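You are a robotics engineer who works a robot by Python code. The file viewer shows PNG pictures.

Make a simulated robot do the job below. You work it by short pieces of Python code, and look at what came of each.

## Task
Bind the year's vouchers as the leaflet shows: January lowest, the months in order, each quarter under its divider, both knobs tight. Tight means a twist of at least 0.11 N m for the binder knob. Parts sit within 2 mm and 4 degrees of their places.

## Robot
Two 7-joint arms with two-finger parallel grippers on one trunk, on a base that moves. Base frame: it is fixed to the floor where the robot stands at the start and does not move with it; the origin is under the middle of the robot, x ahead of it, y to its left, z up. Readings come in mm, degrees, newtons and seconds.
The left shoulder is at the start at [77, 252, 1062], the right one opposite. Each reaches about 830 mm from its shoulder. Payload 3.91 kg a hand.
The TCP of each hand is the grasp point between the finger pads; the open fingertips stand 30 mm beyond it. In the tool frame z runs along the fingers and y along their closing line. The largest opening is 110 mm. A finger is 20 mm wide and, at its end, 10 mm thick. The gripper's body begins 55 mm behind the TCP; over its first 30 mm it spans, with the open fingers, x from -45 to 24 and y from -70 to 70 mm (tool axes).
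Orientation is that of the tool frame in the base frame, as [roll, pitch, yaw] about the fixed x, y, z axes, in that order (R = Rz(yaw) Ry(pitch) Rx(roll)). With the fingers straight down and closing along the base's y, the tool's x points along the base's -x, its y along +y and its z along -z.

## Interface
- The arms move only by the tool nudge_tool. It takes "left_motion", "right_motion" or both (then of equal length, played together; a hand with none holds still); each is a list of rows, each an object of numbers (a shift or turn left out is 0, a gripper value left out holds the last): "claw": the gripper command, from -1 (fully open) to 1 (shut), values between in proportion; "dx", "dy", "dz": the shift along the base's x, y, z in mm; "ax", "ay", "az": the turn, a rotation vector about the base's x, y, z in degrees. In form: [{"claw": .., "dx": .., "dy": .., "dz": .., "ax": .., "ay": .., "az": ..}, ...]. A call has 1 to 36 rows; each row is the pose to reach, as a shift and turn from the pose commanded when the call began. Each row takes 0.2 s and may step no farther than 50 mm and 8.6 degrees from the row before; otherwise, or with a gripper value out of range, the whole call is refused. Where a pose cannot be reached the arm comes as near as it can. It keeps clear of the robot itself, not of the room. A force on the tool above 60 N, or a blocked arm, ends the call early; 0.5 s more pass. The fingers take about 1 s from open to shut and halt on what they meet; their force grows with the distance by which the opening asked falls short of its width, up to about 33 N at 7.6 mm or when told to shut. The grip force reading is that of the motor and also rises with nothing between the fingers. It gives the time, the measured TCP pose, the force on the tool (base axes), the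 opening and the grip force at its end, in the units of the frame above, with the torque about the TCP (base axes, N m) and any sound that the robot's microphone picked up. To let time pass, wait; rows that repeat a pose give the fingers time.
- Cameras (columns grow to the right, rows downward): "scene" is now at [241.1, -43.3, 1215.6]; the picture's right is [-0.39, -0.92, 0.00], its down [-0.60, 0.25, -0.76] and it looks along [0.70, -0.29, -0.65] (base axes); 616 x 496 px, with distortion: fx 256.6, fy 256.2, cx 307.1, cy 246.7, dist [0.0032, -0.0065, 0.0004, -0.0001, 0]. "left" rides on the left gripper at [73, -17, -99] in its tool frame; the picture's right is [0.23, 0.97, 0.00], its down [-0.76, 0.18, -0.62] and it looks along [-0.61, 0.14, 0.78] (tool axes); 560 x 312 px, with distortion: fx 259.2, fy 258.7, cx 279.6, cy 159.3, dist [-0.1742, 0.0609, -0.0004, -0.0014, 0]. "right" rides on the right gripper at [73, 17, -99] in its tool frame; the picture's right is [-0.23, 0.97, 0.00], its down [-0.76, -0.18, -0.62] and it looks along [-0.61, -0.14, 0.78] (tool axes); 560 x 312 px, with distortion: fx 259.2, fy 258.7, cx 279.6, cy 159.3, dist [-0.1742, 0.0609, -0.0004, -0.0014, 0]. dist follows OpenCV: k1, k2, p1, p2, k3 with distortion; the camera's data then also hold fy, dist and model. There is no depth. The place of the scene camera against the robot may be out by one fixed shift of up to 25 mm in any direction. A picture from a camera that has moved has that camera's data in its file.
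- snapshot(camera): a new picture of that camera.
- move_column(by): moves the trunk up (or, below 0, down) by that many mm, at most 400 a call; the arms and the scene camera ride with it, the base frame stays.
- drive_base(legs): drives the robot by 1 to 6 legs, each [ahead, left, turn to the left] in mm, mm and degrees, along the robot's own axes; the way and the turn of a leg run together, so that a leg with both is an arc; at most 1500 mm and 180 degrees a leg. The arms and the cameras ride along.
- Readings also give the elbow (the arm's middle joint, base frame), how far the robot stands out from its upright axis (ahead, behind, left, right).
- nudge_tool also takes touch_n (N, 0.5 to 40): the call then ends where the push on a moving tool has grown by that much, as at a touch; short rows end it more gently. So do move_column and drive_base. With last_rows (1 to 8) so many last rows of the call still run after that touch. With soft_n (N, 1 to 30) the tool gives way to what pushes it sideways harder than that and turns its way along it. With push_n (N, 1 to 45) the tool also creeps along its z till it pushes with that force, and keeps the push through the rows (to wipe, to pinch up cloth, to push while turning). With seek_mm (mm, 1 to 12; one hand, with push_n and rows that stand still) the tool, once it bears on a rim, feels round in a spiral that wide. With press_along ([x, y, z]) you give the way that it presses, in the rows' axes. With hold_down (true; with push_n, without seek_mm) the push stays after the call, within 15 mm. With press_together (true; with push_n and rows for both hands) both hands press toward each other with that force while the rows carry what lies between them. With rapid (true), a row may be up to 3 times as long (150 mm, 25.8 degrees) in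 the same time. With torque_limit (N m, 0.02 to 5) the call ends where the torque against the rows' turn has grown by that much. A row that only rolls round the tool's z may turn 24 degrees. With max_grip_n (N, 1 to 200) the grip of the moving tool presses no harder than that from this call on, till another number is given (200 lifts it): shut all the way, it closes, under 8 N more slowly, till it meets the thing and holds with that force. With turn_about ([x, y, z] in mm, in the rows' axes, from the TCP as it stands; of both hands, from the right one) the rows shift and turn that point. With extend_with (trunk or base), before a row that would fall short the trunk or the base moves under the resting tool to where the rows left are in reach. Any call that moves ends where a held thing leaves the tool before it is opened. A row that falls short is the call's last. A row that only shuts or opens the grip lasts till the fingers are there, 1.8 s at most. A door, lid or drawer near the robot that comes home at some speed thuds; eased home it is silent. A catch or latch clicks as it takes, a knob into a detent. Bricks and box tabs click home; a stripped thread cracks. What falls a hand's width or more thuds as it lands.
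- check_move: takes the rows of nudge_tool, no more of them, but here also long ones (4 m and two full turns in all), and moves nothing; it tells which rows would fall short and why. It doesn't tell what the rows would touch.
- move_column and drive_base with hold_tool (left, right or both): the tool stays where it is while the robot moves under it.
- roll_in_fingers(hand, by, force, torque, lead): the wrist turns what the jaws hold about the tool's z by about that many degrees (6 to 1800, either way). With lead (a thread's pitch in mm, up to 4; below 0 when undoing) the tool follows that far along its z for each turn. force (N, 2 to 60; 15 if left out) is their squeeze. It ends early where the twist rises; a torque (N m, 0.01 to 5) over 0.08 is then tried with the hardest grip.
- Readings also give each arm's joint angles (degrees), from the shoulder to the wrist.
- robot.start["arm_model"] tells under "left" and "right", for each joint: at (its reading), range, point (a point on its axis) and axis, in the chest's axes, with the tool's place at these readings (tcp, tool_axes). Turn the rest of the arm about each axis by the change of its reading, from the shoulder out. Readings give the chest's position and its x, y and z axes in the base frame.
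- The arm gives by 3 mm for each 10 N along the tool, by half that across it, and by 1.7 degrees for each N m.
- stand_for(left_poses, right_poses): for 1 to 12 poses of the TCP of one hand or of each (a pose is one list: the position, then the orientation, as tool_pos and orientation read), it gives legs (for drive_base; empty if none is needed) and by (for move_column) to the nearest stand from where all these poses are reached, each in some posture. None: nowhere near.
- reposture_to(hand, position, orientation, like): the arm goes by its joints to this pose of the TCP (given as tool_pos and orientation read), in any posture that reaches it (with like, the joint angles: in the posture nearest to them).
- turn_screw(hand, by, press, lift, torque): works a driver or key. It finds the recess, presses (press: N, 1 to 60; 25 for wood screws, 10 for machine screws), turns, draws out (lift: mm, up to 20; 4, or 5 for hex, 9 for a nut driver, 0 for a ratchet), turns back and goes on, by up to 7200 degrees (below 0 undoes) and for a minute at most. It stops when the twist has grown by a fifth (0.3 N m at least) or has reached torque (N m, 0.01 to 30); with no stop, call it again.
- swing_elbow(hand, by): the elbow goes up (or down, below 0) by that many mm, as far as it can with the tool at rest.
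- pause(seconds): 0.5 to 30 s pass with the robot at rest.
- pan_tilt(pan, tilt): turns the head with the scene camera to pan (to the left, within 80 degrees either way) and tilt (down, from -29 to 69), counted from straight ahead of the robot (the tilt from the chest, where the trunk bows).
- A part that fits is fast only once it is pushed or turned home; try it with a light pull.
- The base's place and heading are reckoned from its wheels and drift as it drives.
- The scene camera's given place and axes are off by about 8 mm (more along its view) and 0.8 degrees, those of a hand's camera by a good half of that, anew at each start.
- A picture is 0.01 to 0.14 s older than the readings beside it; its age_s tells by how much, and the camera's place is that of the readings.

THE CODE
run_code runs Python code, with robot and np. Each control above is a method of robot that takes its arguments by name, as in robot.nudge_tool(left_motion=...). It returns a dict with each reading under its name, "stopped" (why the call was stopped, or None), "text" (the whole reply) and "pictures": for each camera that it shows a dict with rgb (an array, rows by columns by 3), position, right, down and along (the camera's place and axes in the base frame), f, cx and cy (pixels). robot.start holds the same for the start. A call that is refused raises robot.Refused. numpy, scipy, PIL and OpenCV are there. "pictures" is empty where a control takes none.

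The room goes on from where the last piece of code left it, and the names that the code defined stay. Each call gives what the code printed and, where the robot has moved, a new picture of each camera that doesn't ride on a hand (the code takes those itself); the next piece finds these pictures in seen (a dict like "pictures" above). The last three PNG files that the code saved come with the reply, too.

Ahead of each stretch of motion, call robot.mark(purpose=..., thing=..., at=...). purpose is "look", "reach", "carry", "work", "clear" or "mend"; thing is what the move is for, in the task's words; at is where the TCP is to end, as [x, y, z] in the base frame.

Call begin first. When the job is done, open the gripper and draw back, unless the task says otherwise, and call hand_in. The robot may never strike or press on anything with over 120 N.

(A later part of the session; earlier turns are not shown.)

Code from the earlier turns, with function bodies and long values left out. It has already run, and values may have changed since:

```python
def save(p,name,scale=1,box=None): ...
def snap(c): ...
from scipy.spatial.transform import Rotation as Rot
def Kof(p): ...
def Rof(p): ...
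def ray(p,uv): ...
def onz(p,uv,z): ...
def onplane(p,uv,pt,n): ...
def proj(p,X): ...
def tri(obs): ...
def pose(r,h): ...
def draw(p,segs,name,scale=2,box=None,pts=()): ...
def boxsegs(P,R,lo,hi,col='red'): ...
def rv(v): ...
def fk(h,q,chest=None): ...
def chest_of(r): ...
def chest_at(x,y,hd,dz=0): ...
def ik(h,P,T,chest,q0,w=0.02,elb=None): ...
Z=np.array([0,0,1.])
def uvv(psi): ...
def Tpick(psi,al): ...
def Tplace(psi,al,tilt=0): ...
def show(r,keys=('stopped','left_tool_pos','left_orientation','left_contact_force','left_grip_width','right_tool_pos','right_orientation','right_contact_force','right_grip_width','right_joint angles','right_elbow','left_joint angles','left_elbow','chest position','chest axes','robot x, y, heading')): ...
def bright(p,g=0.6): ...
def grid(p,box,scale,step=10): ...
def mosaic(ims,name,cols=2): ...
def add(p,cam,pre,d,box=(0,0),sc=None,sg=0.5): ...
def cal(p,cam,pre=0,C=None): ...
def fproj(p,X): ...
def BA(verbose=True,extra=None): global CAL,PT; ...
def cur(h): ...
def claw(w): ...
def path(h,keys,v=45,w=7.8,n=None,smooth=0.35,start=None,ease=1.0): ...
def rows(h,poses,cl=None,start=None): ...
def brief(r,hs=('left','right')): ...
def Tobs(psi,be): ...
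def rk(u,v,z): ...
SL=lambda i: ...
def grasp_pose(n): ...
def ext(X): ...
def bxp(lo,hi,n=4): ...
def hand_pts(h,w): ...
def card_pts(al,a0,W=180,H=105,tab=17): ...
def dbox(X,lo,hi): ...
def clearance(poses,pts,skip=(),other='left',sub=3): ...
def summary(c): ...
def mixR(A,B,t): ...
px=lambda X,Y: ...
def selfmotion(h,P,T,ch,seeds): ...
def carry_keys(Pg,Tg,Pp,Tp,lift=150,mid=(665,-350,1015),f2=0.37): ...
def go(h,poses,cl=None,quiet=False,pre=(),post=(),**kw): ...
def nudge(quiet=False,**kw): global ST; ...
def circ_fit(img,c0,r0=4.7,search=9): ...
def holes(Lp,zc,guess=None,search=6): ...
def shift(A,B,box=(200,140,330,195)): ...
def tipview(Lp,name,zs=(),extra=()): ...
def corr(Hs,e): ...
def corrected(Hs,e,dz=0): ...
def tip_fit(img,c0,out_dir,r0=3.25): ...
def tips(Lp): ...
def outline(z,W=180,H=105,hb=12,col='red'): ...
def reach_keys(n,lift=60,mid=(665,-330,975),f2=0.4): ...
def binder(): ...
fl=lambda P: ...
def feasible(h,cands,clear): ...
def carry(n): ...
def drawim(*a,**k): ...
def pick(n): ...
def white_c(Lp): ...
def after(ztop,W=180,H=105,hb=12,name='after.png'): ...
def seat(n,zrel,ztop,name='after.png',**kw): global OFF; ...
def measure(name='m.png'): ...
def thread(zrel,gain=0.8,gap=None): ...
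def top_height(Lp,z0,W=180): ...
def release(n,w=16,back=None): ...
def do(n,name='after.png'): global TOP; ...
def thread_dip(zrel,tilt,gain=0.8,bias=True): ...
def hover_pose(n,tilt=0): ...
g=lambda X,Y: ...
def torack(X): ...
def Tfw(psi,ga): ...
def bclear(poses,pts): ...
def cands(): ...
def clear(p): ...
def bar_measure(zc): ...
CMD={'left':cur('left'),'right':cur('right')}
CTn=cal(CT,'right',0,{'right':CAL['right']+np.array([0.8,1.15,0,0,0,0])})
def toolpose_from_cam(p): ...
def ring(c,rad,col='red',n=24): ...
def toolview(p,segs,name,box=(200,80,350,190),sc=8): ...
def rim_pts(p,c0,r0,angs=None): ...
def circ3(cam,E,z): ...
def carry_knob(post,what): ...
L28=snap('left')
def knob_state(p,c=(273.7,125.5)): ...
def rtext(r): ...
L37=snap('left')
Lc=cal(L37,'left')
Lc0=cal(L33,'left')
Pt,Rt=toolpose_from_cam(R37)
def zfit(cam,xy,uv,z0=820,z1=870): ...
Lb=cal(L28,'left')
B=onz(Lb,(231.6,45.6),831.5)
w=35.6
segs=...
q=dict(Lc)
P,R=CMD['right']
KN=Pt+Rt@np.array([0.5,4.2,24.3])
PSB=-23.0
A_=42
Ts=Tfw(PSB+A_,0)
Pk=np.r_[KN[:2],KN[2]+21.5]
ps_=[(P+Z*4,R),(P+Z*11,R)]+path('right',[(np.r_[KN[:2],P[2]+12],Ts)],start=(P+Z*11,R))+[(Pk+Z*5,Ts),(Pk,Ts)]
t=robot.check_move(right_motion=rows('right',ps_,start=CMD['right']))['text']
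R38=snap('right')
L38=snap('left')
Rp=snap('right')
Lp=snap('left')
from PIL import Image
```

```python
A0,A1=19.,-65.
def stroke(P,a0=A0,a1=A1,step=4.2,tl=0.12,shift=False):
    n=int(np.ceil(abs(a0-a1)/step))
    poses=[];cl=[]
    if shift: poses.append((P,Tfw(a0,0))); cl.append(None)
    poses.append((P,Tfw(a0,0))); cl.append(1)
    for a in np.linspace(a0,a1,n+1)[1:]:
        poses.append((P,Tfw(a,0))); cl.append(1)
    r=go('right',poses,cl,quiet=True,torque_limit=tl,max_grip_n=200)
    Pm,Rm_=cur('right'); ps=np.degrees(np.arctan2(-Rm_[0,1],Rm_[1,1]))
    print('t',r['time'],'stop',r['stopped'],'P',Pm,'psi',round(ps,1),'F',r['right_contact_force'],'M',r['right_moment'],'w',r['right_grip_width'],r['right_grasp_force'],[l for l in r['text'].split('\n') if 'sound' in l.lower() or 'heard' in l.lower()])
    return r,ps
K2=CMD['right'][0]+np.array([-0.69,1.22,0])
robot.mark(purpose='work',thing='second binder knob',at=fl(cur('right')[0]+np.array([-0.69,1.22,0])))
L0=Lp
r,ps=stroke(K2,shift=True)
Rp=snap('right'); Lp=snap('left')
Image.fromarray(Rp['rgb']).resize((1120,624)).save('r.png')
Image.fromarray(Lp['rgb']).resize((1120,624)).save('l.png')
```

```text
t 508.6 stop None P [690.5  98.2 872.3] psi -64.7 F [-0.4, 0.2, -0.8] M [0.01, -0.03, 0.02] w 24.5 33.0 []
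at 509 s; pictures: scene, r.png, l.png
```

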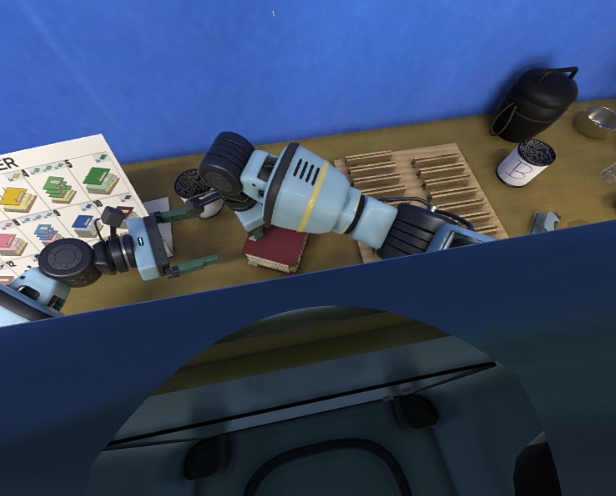

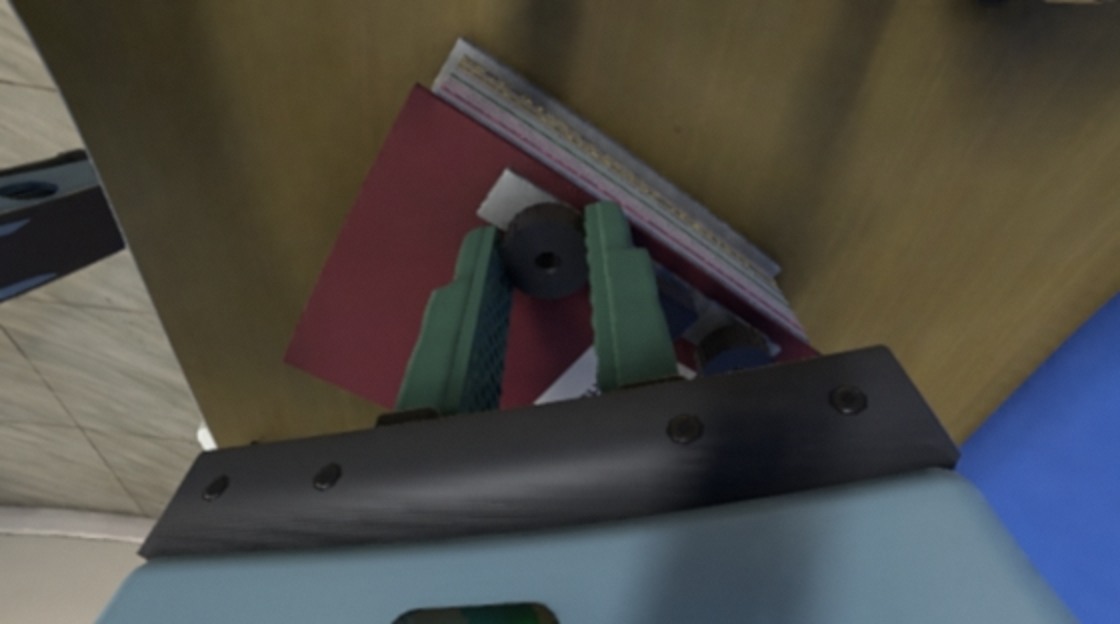

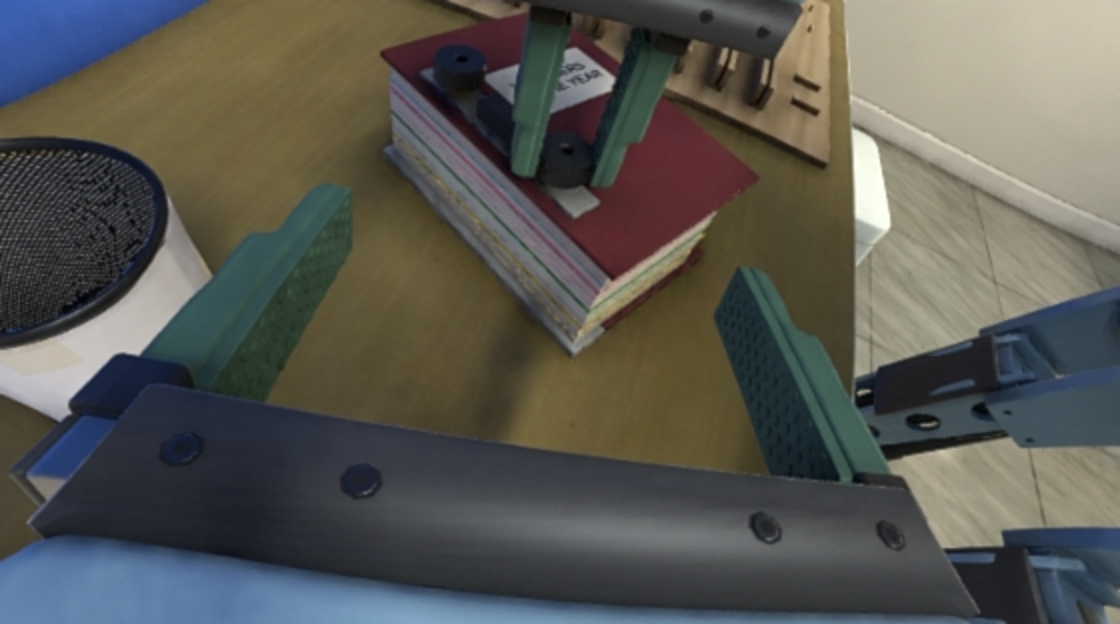

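```python
import cv2
def shift_of(p0,p1,box):
    x0,y0,x1,y1=box
    a=cv2.cvtColor(p0['rgb'],cv2.COLOR_RGB2GRAY).astype(np.float32); b=cv2.cvtColor(p1['rgb'],cv2.COLOR_RGB2GRAY).astype(np.float32)
    t=a[y0:y1,x0:x1]; m=8
    s=cv2.matchTemplate(b[y0-m:y1+m,x0-m:x1+m],t,cv2.TM_CCOEFF_NORMED)
    j,i=np.unravel_index(s.argmax(),s.shape)
    def sub(l,c,r): 
        d=l-2*c+r; return 0 if d==0 else 0.5*(l-r)/d
    dx=i-m+(sub(*s[j,i-1:i+2]) if 0<i<2*m else 0); dy=j-m+(sub(*s[j-1:j+2,i]) if 0<j<2*m else 0)
    return round(float(dx),2),round(float(dy),2),round(float(s.max()),3)
BOX=[(270,150,305,185),(185,15,210,45),(360,75,388,102)]
def bmove(p): return [shift_of(L0,p,b) for b in BOX]
print(bmove(Lp))
def back(P,a_from,a_to=A0,w=34):
    n=int(np.ceil(abs(a_from-a_to)/21.5))
    poses=[(P,Tfw(a_from,0))]+[(P,Tfw(a,0)) for a in np.linspace(a_from,a_to,n+1)[1:]]
    r=go('right',poses,claw(w),quiet=True)
    print('  back: stop',r['stopped'],'F',r['right_contact_force'],'M',r['right_moment'],'w',r['right_grip_width'])
    return r
tot=84
for k in range(6):
    r=back(K2,A1)
    if r['stopped']: break
    r,ps=stroke(K2)
    Lp=snap('left'); bm=bmove(Lp); print('  binder px',bm)
    tot+=A0-ps
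    if r['stopped'] or max(np.hypot(b[0],b[1]) for b in bm)>2.0 or abs(r['right_moment'][2])>0.09: break
print('total',tot)
Rp=snap('right')
Image.fromarray(Rp['rgb']).resize((1120,624)).save('r.png')
Image.fromarray(Lp['rgb']).resize((1120,624)).save('l.png')
```

```text
[(0.01, -0.19, 0.982), (0.15, -0.13, 0.991), (0.06, -0.16, 0.982)]
  back: stop None F [-0.4, 0.4, -0.4] M [-0.02, 0.02, 0.0] w 33.8
t 515.1 stop None P [689.5  97.1 874.2] psi -64.8 F [-1.0, -3.7, 0.6] M [0.01, -0.07, -0.03] w 24.7 33.1 []
  binder px [(-0.04, 0.23, 0.977), (-0.26, 0.31, 0.987), (-0.16, 0.16, 0.978)]
  back: stop None F [0.7, -0.1, 0.2] M [0.02, 0.01, -0.02] w 33.7
t 521.8 stop None P [689.1  97.8 872.8] psi -64.7 F [0.5, 0.7, 0.3] M [0.0, -0.01, -0.02] w 23.1 33.5 []
  binder px [(0.2, 0.06, 0.979), (0.27, 0.01, 0.989), (0.08, 0.04, 0.983)]
  back: stop None F [0.3, -0.4, 0.0] M [-0.03, 0.0, -0.01] w 34.1
t 528.2 stop None P [689.2  98.8 874.2] psi -64.3 F [-3.3, 1.4, -0.4] M [-0.05, 0.08, 0.0] w 22.9 32.7 []
  binder px [(-0.11, -0.08, 0.984), (0.03, 0.03, 0.992), (-0.09, -0.06, 0.983)]
  back: stop None F [-0.5, -0.6, 0.3] M [-0.03, 0.01, 0.05] w 34.2
NOTE ['stopped in row 20 (right hand): the torque grew by the amount asked; the commanded pose is now the measured one']
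t 534.7 stop stopped in row 20 (right hand): the torque grew by the amount asked; the commanded pose is now the measured one P [688.9  97.4 872.5] psi -56.7 F [-0.2, 0.6, 0.1] M [0.02, 0.0, -0.15] w 23.1 33.3 []
  binder px [(-0.14, -0.05, 0.981), (0.03, 0.05, 0.993), (-0.05, 0.11, 0.985)]
total 410.498603736953
at 535 s; pictures: scene, r.png, l.png
```

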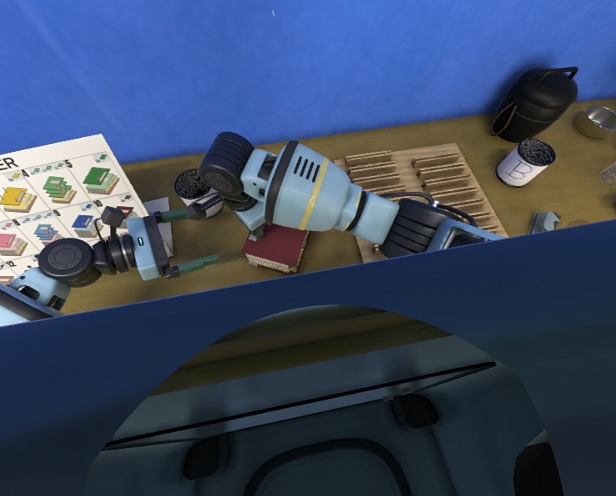

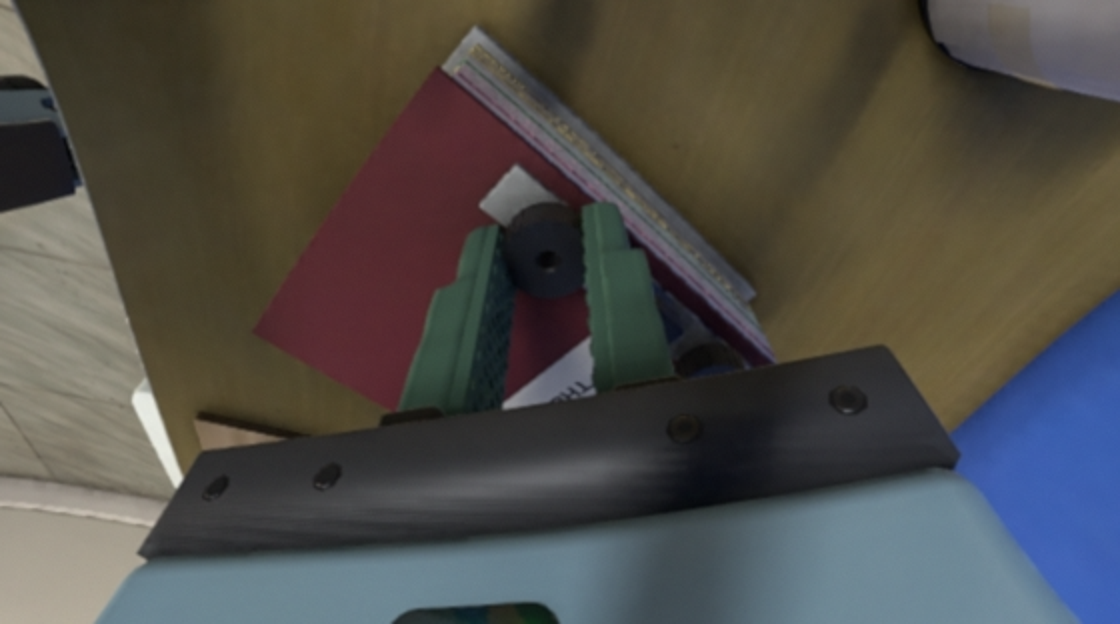

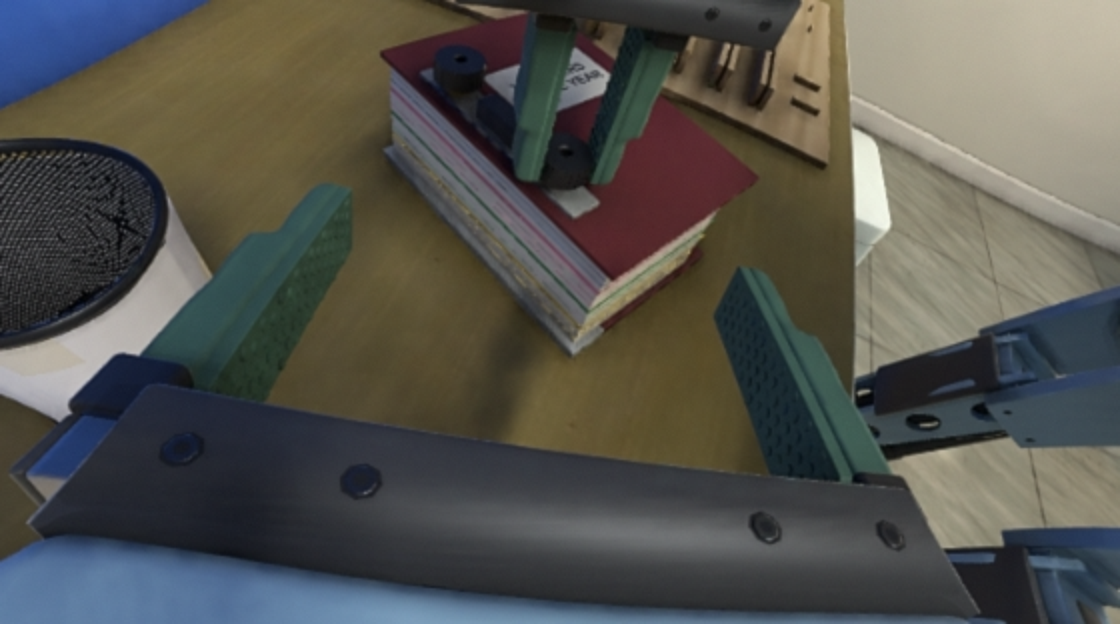

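```python
print(r['text'])
r=robot.pause(seconds=0.8); ST=r
print(r['text'])
```

```text
time: 534.7
left_tool_pos: [657.2, 212.6, 901.7]
left_orientation: [180.0, -69.9, -69.9]
left_contact_force: [0.4, -0.4, 0.0]
left_moment: [0.0, 0.02, 0.01]
left_grip_width: 109.8
left_grasp_force: 0.1
left_joint angles: [21.1, 52.1, -37.3, 105.2, 116.5, -38.8, 100.7]
left_elbow: [328.7, 515.5, 1037.2]
right_tool_pos: [688.9, 97.4, 872.5]
right_orientation: [179.6, 0.0, 123.3]
right_contact_force: [-0.2, 0.6, 0.1]
right_moment: [0.02, 0.0, -0.15]
right_grip_width: 23.1
right_grasp_force: 33.3
right_joint angles: [55.9, -3.6, -62.3, 77.3, 37.9, -101.6, 123.8]
right_elbow: [551.8, -177.2, 1021.2]
right joints allow a turn about the tool's z of: [60.0, -310.0]
trunk travel left (down, up): [-499.0, 15.0]
robot x, y, heading: [276.6, 6.1, 3.7]
stands out: [474.0, 280.0, 585.0, 314.0]
chest position: [278.5, 9.3, 1249.8]
chest axes: [[0.9802, 0.062, -0.1882], [-0.0632, 0.998, 0.0], [0.1878, 0.0119, 0.9821]]
head pan, tilt: [-10.0, 66.1]
stopped in row 20 (right hand): the torque grew by the amount asked; the commanded pose is now the measured one
time: 535.5
left_tool_pos: [657.1, 212.5, 901.6]
left_orientation: [179.9, -69.9, -69.9]
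left_contact_force: [0.5, -0.2, -2.0]
left_mean force: [0.14, 0.37, -0.28]
left_moment: [0.02, 0.01, 0.02]
left_grip_width: 109.8
left_grasp_force: 0.1
left_joint angles: [21.1, 52.1, -37.3, 105.2, 116.5, -38.8, 100.7]
left_elbow: [328.7, 515.5, 1037.2]
right_tool_pos: [688.9, 97.4, 872.5]
right_orientation: [179.6, 0.0, 123.3]
right_contact_force: [-0.6, -0.6, -0.2]
right_mean force: [-0.23, 0.04, 0.11]
right_moment: [0.03, 0.01, -0.12]
right_grip_width: 23.1
right_grasp_force: 33.2
right_joint angles: [55.9, -3.6, -62.3, 77.4, 38.0, -101.6, 123.8]
right_elbow: [548.5, -177.6, 1024.4]
trunk travel left (down, up): [-499.0, 15.0]
robot x, y, heading: [276.6, 6.1, 3.7]
stands out: [474.0, 280.0, 585.0, 314.0]
chest position: [278.6, 9.3, 1249.7]
chest axes: [[0.9801, 0.0621, -0.1884], [-0.0632, 0.998, 0.0], [0.188, 0.0119, 0.9821]]
head pan, tilt: [-10.0, 66.1]
at 536 s; pictures: scene
```

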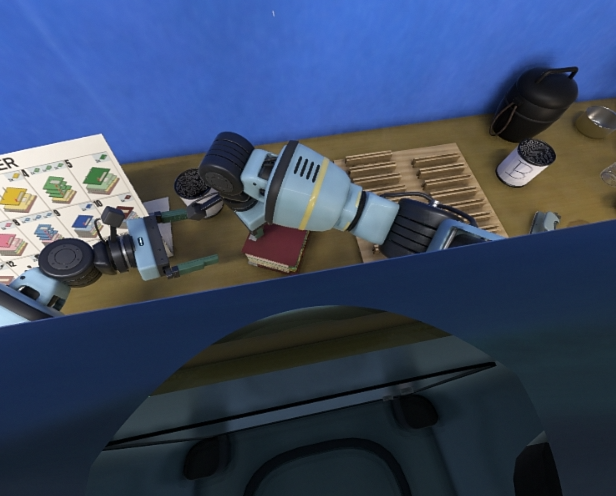

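```python
def creep(d,n=3,tl=0.45):
    m=[dict(az=-d*(i+1)/n) for i in range(n)]
    r=nudge(quiet=True,right_motion=m,torque_limit=tl)
    P,R=CMD['right']
    CMD['right']=(P,Rot.from_rotvec([0,0,-np.radians(d)]).as_matrix()@R) if r['stopped'] is None else cur('right')
    Pm,Rm_=cur('right'); ps=np.degrees(np.arctan2(-Rm_[0,1],Rm_[1,1]))
    print('t',r['time'],'stop',r['stopped'],'P',Pm,'psi',round(ps,1),'F',r['right_contact_force'],'M',r['right_moment'],'w',r['right_grip_width'])
    return r,ps
r,ps=creep(4.0)
Lp=snap('left'); print(bmove(Lp))
```

```text
t 536.4 stop None P [688.9  97.4 872.5] psi -60.2 F [0.2, -0.8, 0.1] M [-0.02, -0.02, 0.11] w 23.1
[(-0.09, -0.05, 0.987), (0.14, -0.12, 0.991), (0.02, 0.02, 0.99)]
at 536 s; pictures: scene
```

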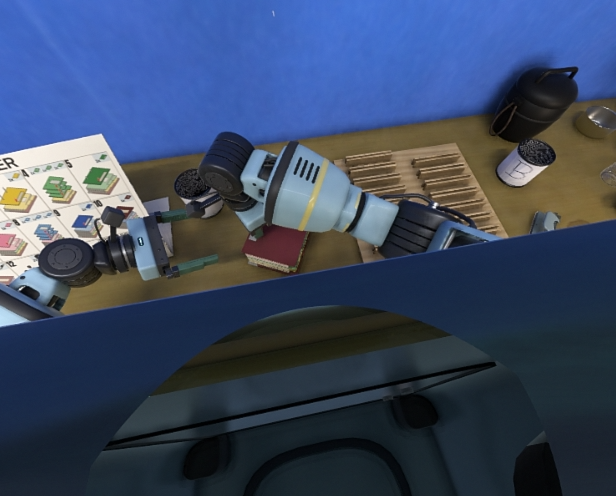

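```python
r,ps=creep(5.0,n=3)
Lp=snap('left'); print(bmove(Lp))
print([k for k in Lp.keys()])
```

```text
t 537.3 stop None P [688.9  97.4 872.5] psi -65.1 F [1.0, -0.4, -0.7] M [0.01, -0.01, 0.16] w 23.1
[(-0.12, -0.11, 0.985), (0.14, -0.15, 0.991), (0.05, -0.03, 0.988)]
['position', 'right', 'down', 'along', 'f', 'cx', 'cy', 'fy', 'dist', 'model', 'age_s', 'rgb']
at 537 s; pictures: scene
```

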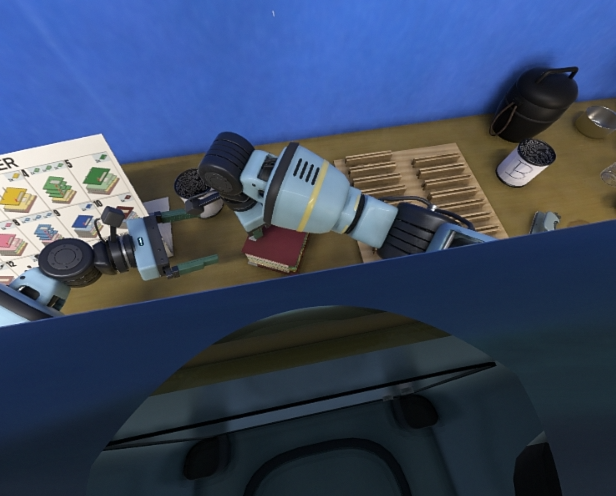

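```python
s=robot.snapshot(camera='right'); print([k for k in s.keys()])
ms=[]
for i in range(4):
    r=robot.pause(seconds=0.5); ST=r; ms.append(r['right_moment'][2])
print(ms,np.mean(ms))
```

```text
['stopped', 'text', 'taken', 'pictures']
[0.19, 0.15, 0.15, 0.15] 0.16
at 539 s; pictures: scene
```

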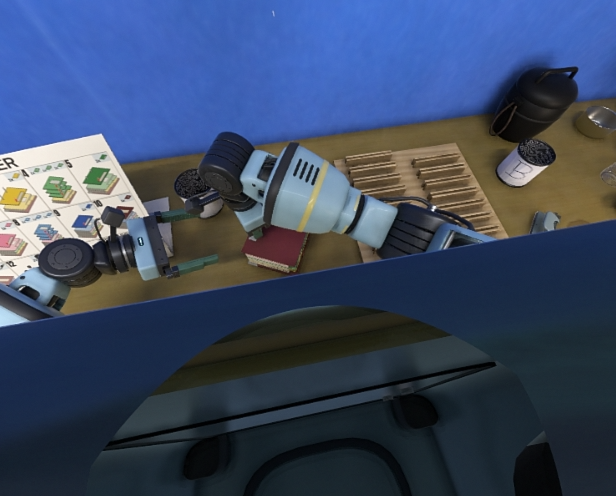

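```python
Rp=snap('right'); Lp=snap('left')
print(knob_state(Rp,(274,128)))
grid(bright(Lp,0.6),(200,10,320,110),9,10).save('l.png')
grid(bright(Rp,0.6),(130,5,430,210),4,20).save('r.png')
```

```text
(np.float64(27.25), array([-4.17, -1.65, 12.99]), array([690.21,  92.86, 844.96]))
at 539 s; pictures: l.png, r.png
```

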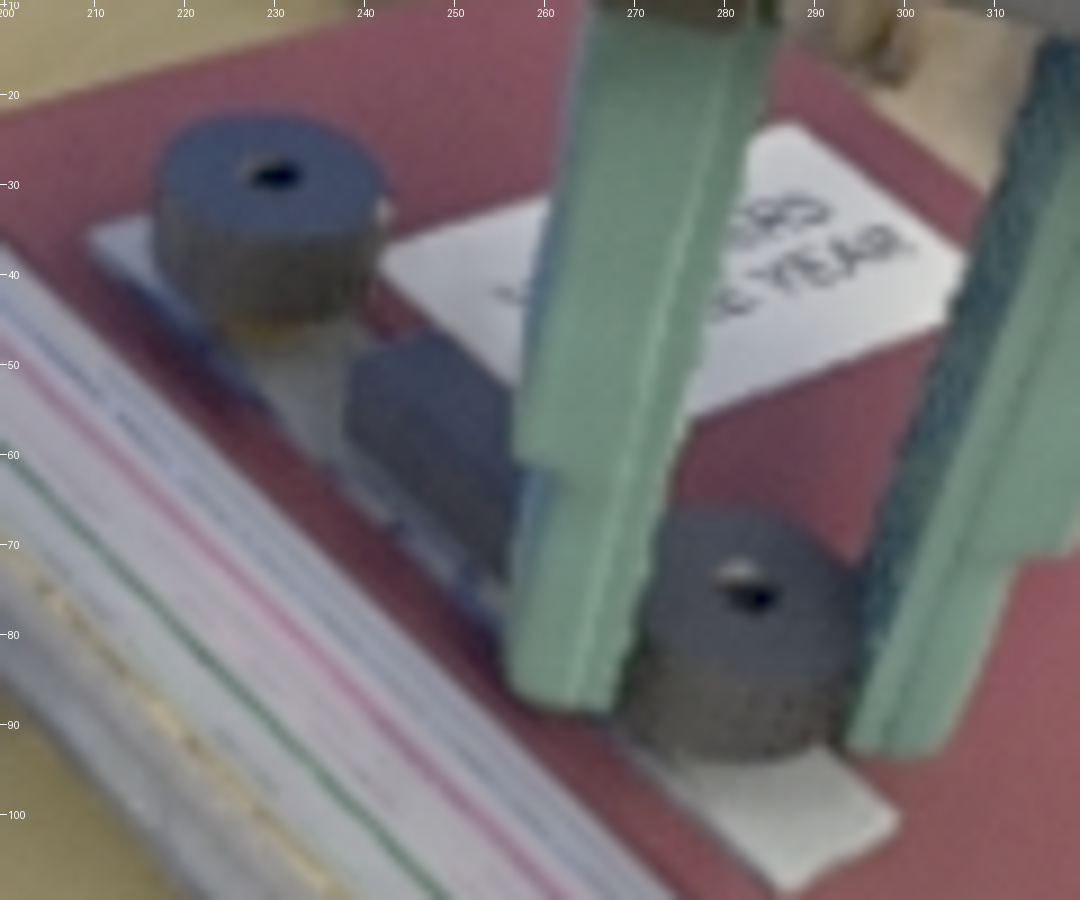

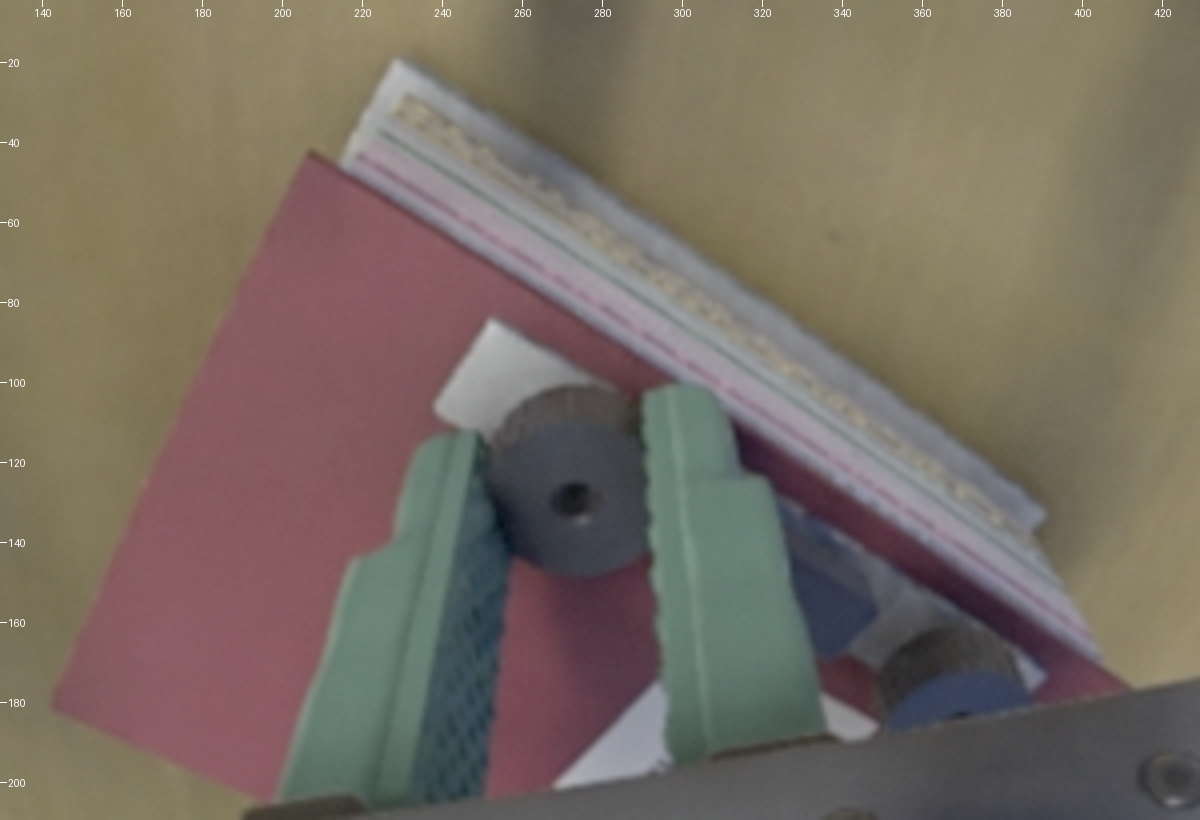

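```python
Lc=cal(Lp,'left'); Rc=cal(Rp,'right')
for z in (849,851,853):
    a=onz(Lc,(229.7,28.7),z); b=onz(Lc,(282.6,75.0),z); d=a-b
    print('left',z,a,b,d,np.hypot(*d[:2]),np.degrees(np.arctan2(d[1],d[0])))
    a=onz(Rc,(369,185.5),z); b=onz(Rc,(273.5,129.7),z); d=a-b
    print('right',z,a,b,d,np.hypot(*d[:2]),np.degrees(np.arctan2(d[1],d[0])))
a=onz(Rc,(390.5,132.5),757); b=onz(Rc,(228.5,18.7),757); d=a-b; print('base edge',a,b,np.hypot(*d[:2]),np.degrees(np.arctan2(d[1],d[0])))
a=onz(Rc,(412,175.5),829); b=onz(Rc,(206.8,42.3),829); c=onz(Rc,(142.5,180.5),829); d=a-b; print('cover edge',a,b,c,np.degrees(np.arctan2(d[1],d[0])),np.degrees(np.arctan2(*(b-c)[[1,0]]))-90,np.linalg.norm(b-c))
print(CMD['right'][0],cur('right')[0])
```

```text
left 849 [765.09  61.1  849.  ] [690.44  92.44 849.  ] [ 74.65 -31.34   0.  ] 80.96016531733103 -22.774518554837424
right 849 [762.98  65.55 849.  ] [689.06  97.24 849.  ] [ 73.92 -31.69   0.  ] 80.4277270496588 -23.201171632797752
left 851 [763.57  63.88 851.  ] [689.88  94.81 851.  ] [ 73.69 -30.94   0.  ] 79.91574244845678 -22.774518554837382
right 851 [761.61  67.29 851.  ] [688.85  98.47 851.  ] [ 72.76 -31.19   0.  ] 79.15848035203005 -23.201171632797767
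left 853 [762.05  66.65 853.  ] [689.33  97.18 853.  ] [ 72.72 -30.53   0.  ] 78.87131957958246 -22.774518554837407
right 853 [760.23  69.03 853.  ] [688.64  99.71 853.  ] [ 71.59 -30.69   0.  ] 77.88923365440141 -23.201171632797756
base edge [817.42  61.56 757.  ] [644.82 135.2  757.  ] 187.65512975476682 -23.1041406661709
cover edge [808.21  65.08 829.  ] [644.48 134.12 829.  ] [595.15  17.67 829.  ] -22.86244708962822 -22.958967605021115 126.46441148515397
[688.9  97.4 872.5] [688.9  97.4 872.5]
at 539 s; pictures: none, as the robot has not moved
```

```python
K1=np.array([762.5,66.4,872.5]); PS1=-18.
P0,R0=CMD['right']
robot.mark(purpose='reach',thing='first binder knob',at=fl(K1))
up=np.array([0,0,20.])
ps_=path('right',[(P0+up,R0),(K1+up,Tfw(PS1,0)),(K1+[0,0,14],Tfw(PS1,0))],v=22,w=7.8,smooth=0.22,start=CMD['right'])
for P,R in ps_: print(P-P0, round(np.degrees(np.arctan2(-R[0,1],R[1,1])),1))
poses=[(P0,R0)]+ps_
cl=[claw(34)]*3+[claw(38)]*(len(poses)-3)
r=go('right',poses,cl)
Rp=snap('right'); Lp=snap('left'); print(bmove(Lp))
grid(bright(Rp,0.6),(180,40,380,190),6,20).save('r.png')
Image.fromarray(Lp['rgb']).resize((1120,624)).save('l.png')
```

```text
[ 0.03 -0.01 10.94] -65.7
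[ 9.04 -3.81 20.  ] -59.8
[21.01 -8.85 20.  ] -52.1
[ 32.98 -13.89  20.  ] -44.3
[ 44.96 -18.94  20.  ] -36.6
[ 56.93 -23.98  20.  ] -28.8
[ 68.9  -29.02  19.92] -21.0
[ 73.6 -31.   14. ] -18.0
right t 541.7 stop None P [763.2  65.  884.9] err [ 0.7 -1.4 -1.6] [ 0.03 -0.22  0.4 ] F [0.4, 0.0, -0.4] M [-0.03, -0.01, 0.02] w 38.2 
   q [66.0, -0.7, -64.9, 66.0, 48.0, -95.2, 77.9] elb [590.1, -191.6, 1068.9]
[(-0.08, -0.16, 0.984), (0.04, -0.2, 0.912), (0.1, -0.03, 0.989)]
at 542 s; pictures: scene, r.png, l.png
```

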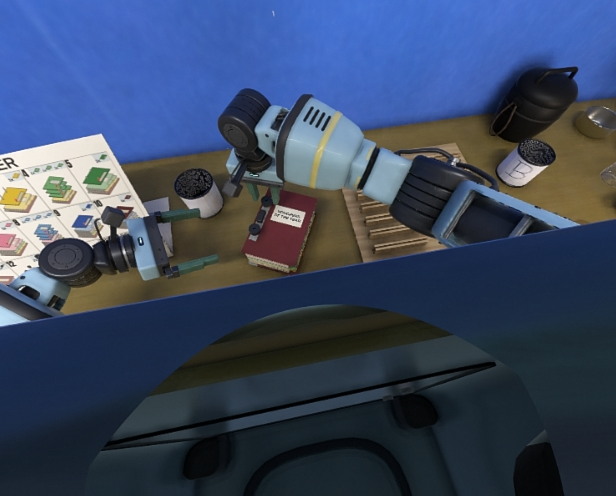

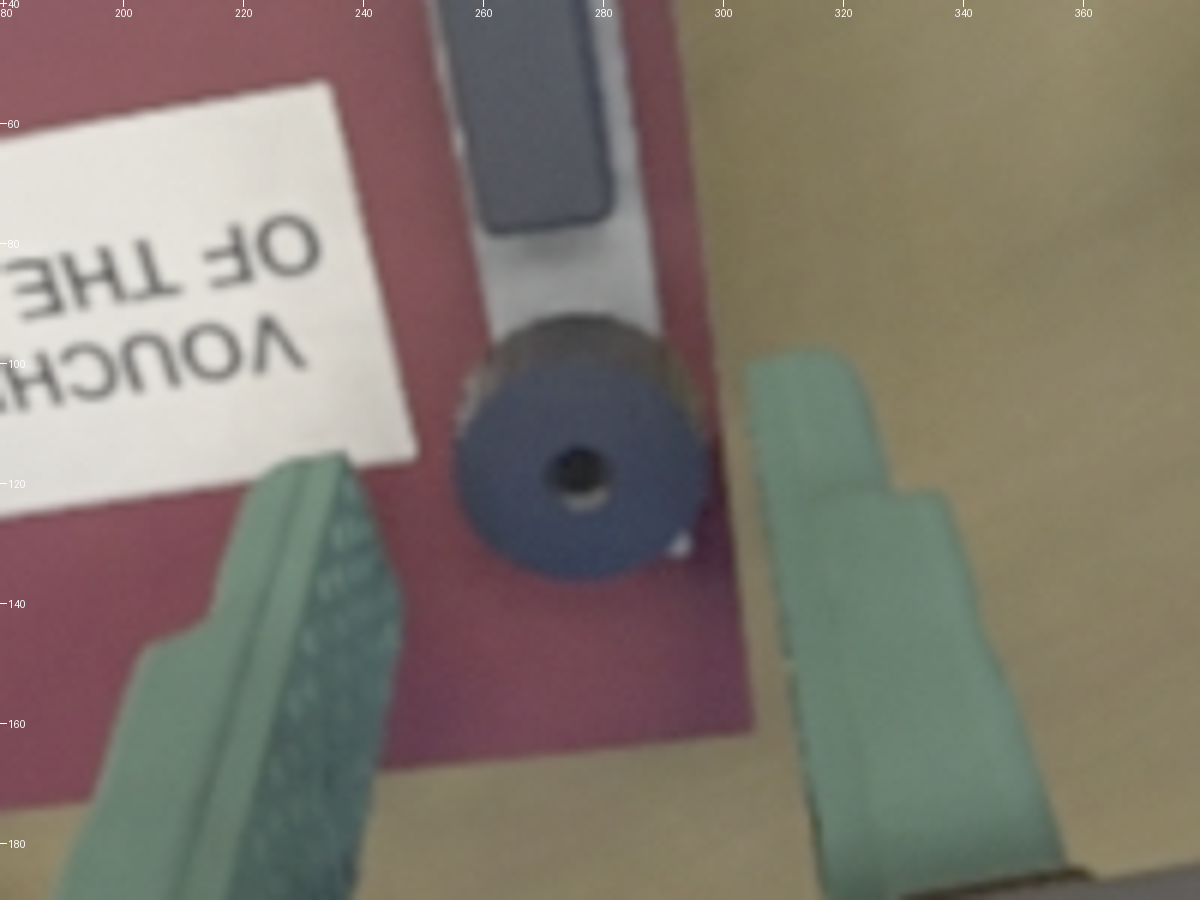

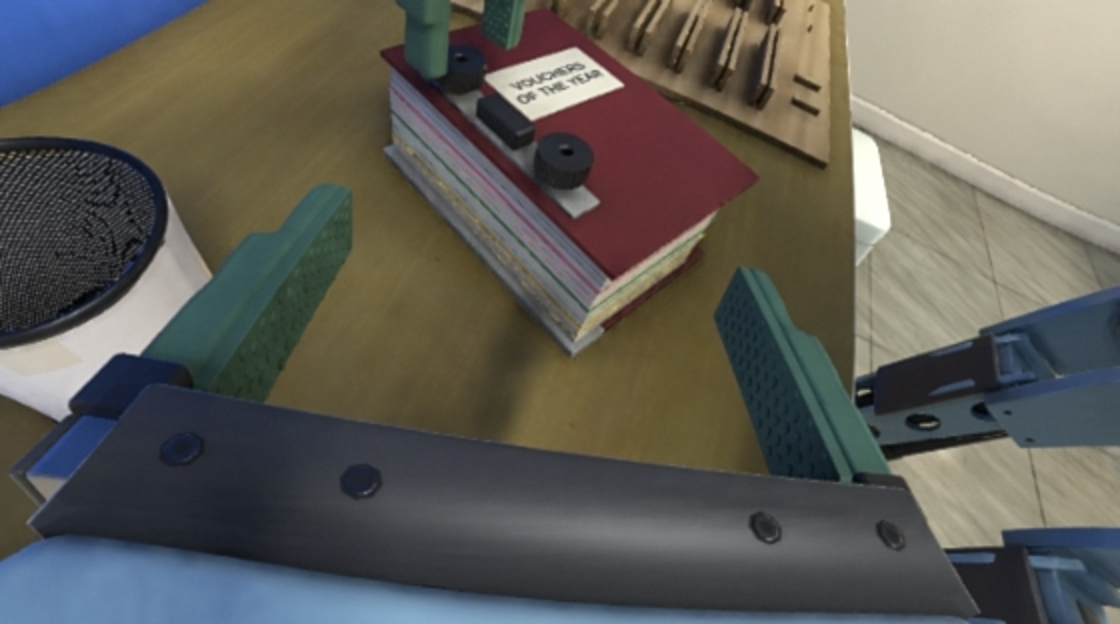

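```python
Pt,Rt=toolpose_from_cam(Rp); print(Pt)
for z in (32.5,33.9,35.5):
    x=onz(CTn,(276.0,119.2),z); l=onz(CTn,(255.0,117.5),z); rr=onz(CTn,(297.3,117.5),z); print(z,x,Pt+Rt@x,np.linalg.norm(l-rr))
print(onz(CTn,(273.5,129.7),21.5))
```

```text
[764.01  64.84 884.33]
32.5 [ 0.09  1.29 32.5 ] [764.38  66.11 851.83] 25.4186071477109
33.9 [-0.68  1.08 33.9 ] [765.05  65.68 850.44] 25.678936070658093
35.5 [-1.56  0.84 35.5 ] [765.82  65.18 848.84] 25.976454839740583
[-0.18 -0.08 21.5 ]
at 542 s; pictures: none, as the robot has not moved
```

```python
P0,R0=CMD['right']
K1=P0+np.array([0.7,0.8,-12.3])
robot.mark(purpose='work',thing='first binder knob',at=fl(cur('right')[0]+np.array([0.7,0.8,-12.3])))
poses=[(P0+[0.6,0.7,-7],R0),(K1,R0),(K1,R0)]+[(K1,Tfw(PS1-a,0)) for a in (1.3,2.6,4.0)]
r=go('right',poses,[claw(36),claw(34),1,1,1,1],torque_limit=0.3)
Rp=snap('right'); Lp=snap('left'); print(bmove(Lp))
Image.fromarray(Lp['rgb']).resize((1120,624)).save('l.png')
```

```text
right t 544.0 stop None P [763.6  65.5 874.2] err [ 0.4 -1.7  0. ] [ 0.09 -0.04  0.9 ] F [-4.1, -2.3, 1.0] M [0.09, -0.02, 0.2] w 24.5 
   q [65.2, -1.6, -64.6, 63.7, 46.7, -93.9, 80.2] elb [586.2, -185.7, 1060.5]
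[(-0.48, -0.02, 0.961), (-0.55, -0.16, 0.936), (-0.45, 0.17, 0.973)]
at 544 s; pictures: scene, l.png
```

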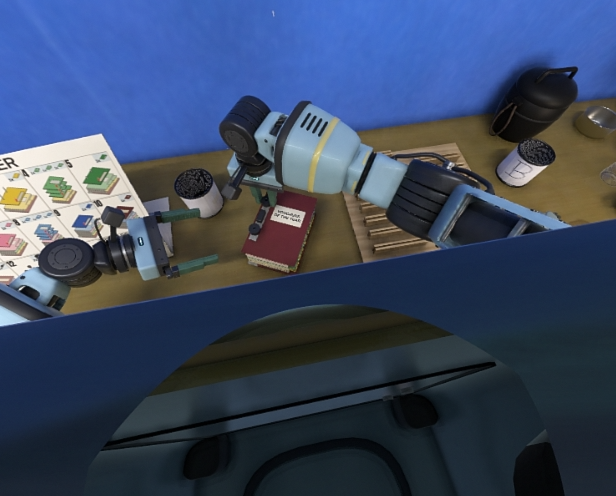

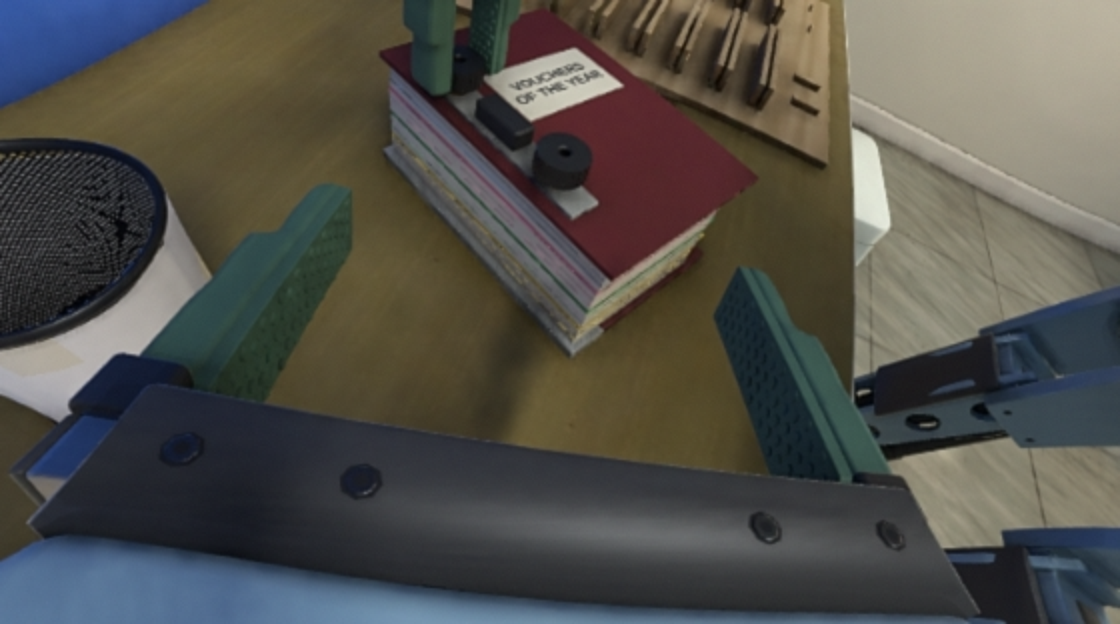

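```python
P0,R0=CMD['right']
end=P0+np.array([-70,-70,110.])
ps_=path('right',[(P0+[0,0,40],R0),(end,R0)],v=35,w=7.8,smooth=0.3,start=CMD['right'])
poses=[(P0,R0)]+ps_
cl=[claw(38),claw(38)]+[-1]*(len(poses)-2)
for (P,R),c in zip(poses,cl): print(P-P0,c)
mr=rows('right',poses,cl,start=CMD['right'])
n=len(mr); f=np.r_[0,np.linspace(0,1,n)[1:]]; f=3*f**2-2*f**3
ml=[dict(dx=round(-25*float(t),2),dy=round(40*float(t),2),dz=round(30*float(t),2)) for t in f]
ml[0]=dict(dx=0.0)
c=robot.check_move(left_motion=ml,right_motion=mr); print(c['text'][-400:])
```

```text
[0. 0. 0.] 0.3090909090909091
[-0.02 -0.02 15.86] 0.3090909090909091
[-6.24 -6.24 45.25] -1
[-24.21 -24.21  64.21] -1
[-42.52 -42.52  82.52] -1
[-60.84 -60.84 100.84] -1
[-70. -70. 110.] -1
every row is in reach
at 544 s; pictures: scene
```

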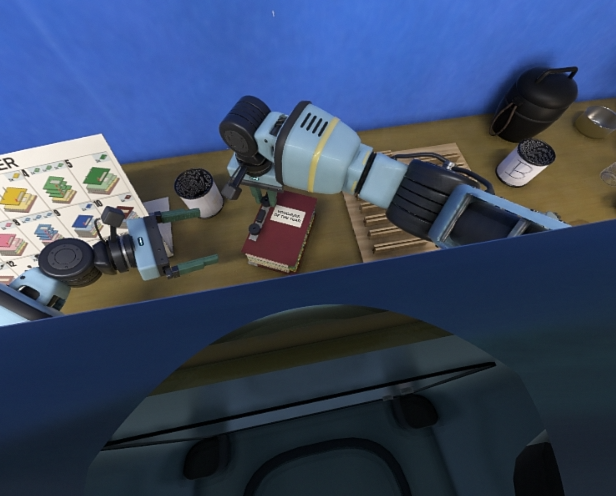

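```python
robot.mark(purpose='clear',thing='bound vouchers',at=fl(cur('right')[0]+np.array([-70,-70,110.])))
r=nudge(left_motion=ml,right_motion=mr)
CMD['right']=(end,R0)
Rp=snap('right'); Lp=snap('left')
Image.fromarray(bright(Rp,0.75)['rgb']).resize((1120,624),Image.BICUBIC).save('r.png')
Image.fromarray(bright(Lp,0.75)['rgb']).resize((1120,624),Image.BICUBIC).save('l.png')
```

```text
t 546.5 stopped None {}
left [630.8, 253.6, 930.6] [179.9, -69.9, -69.8] F [0.4, 0.5, 0.4] M [-0.02, -0.02, 0.0] w 109.8 gf 0.1 
  q [14.0, 60.6, -29.8, 110.8, 124.1, -39.9, 97.4] elb [297.7, 546.5, 1073.0]
right [693.8, -1.9, 985.0] [-180.0, 0.3, 158.3] F [0.1, 0.6, 0.1] M [-0.01, -0.01, 0.02] w 109.6 gf 0.1 
  q [74.0, 17.3, -70.4, 101.2, 66.0, -104.7, 101.6] elb [614.0, -293.2, 1108.8]
at 547 s; pictures: scene, r.png, l.png
```

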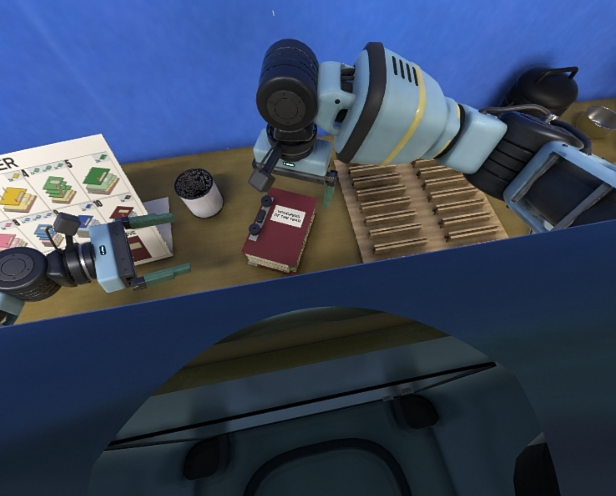

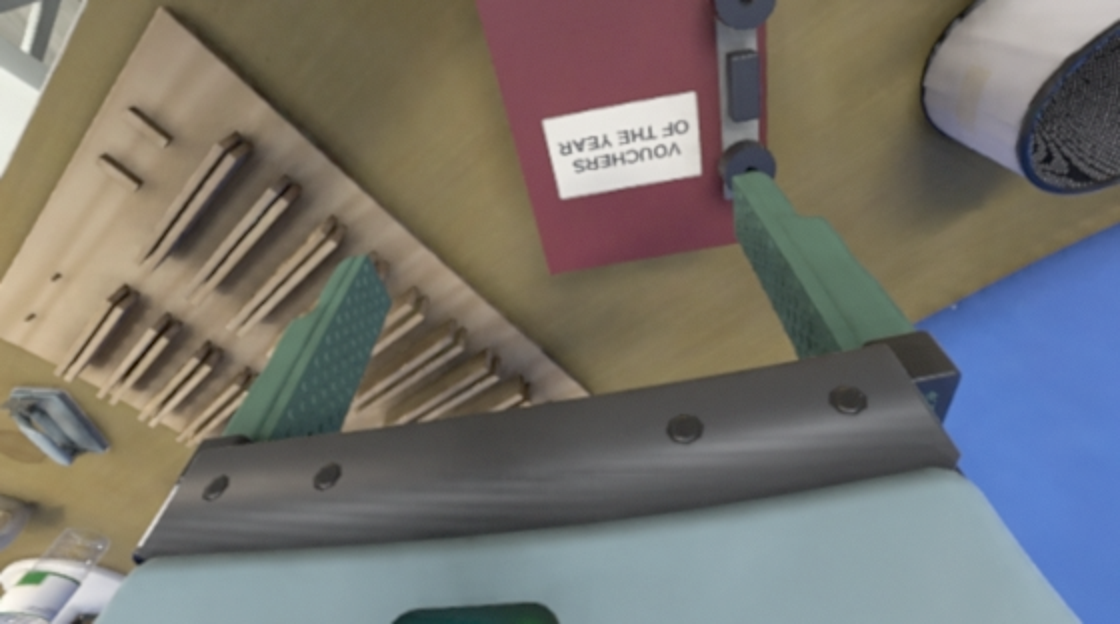

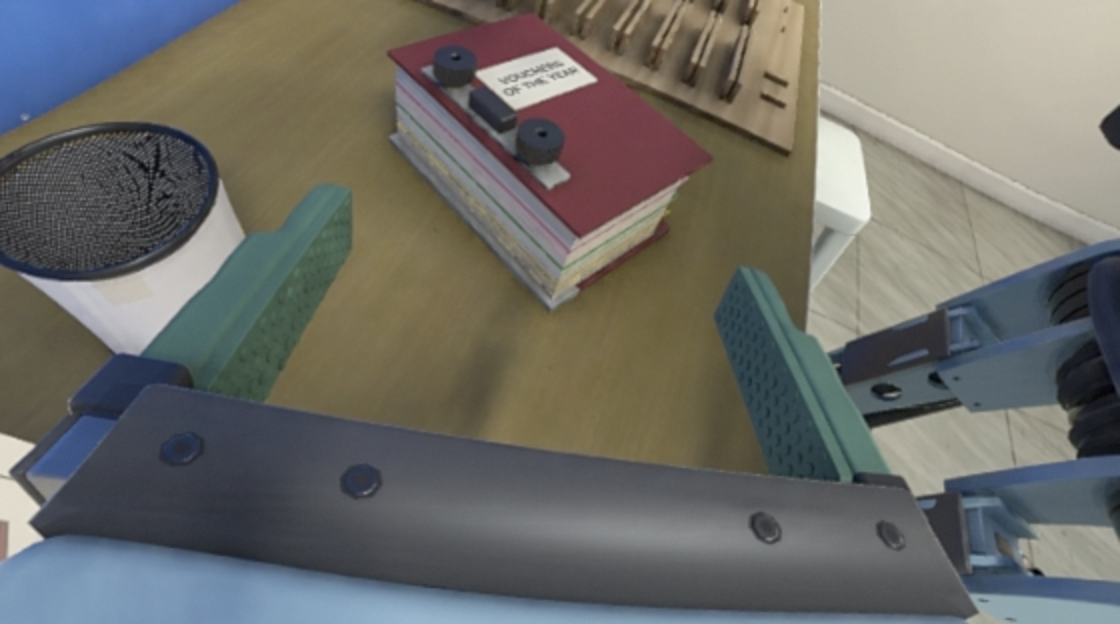

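Request:
hand_in()

```text
Handed in.
```

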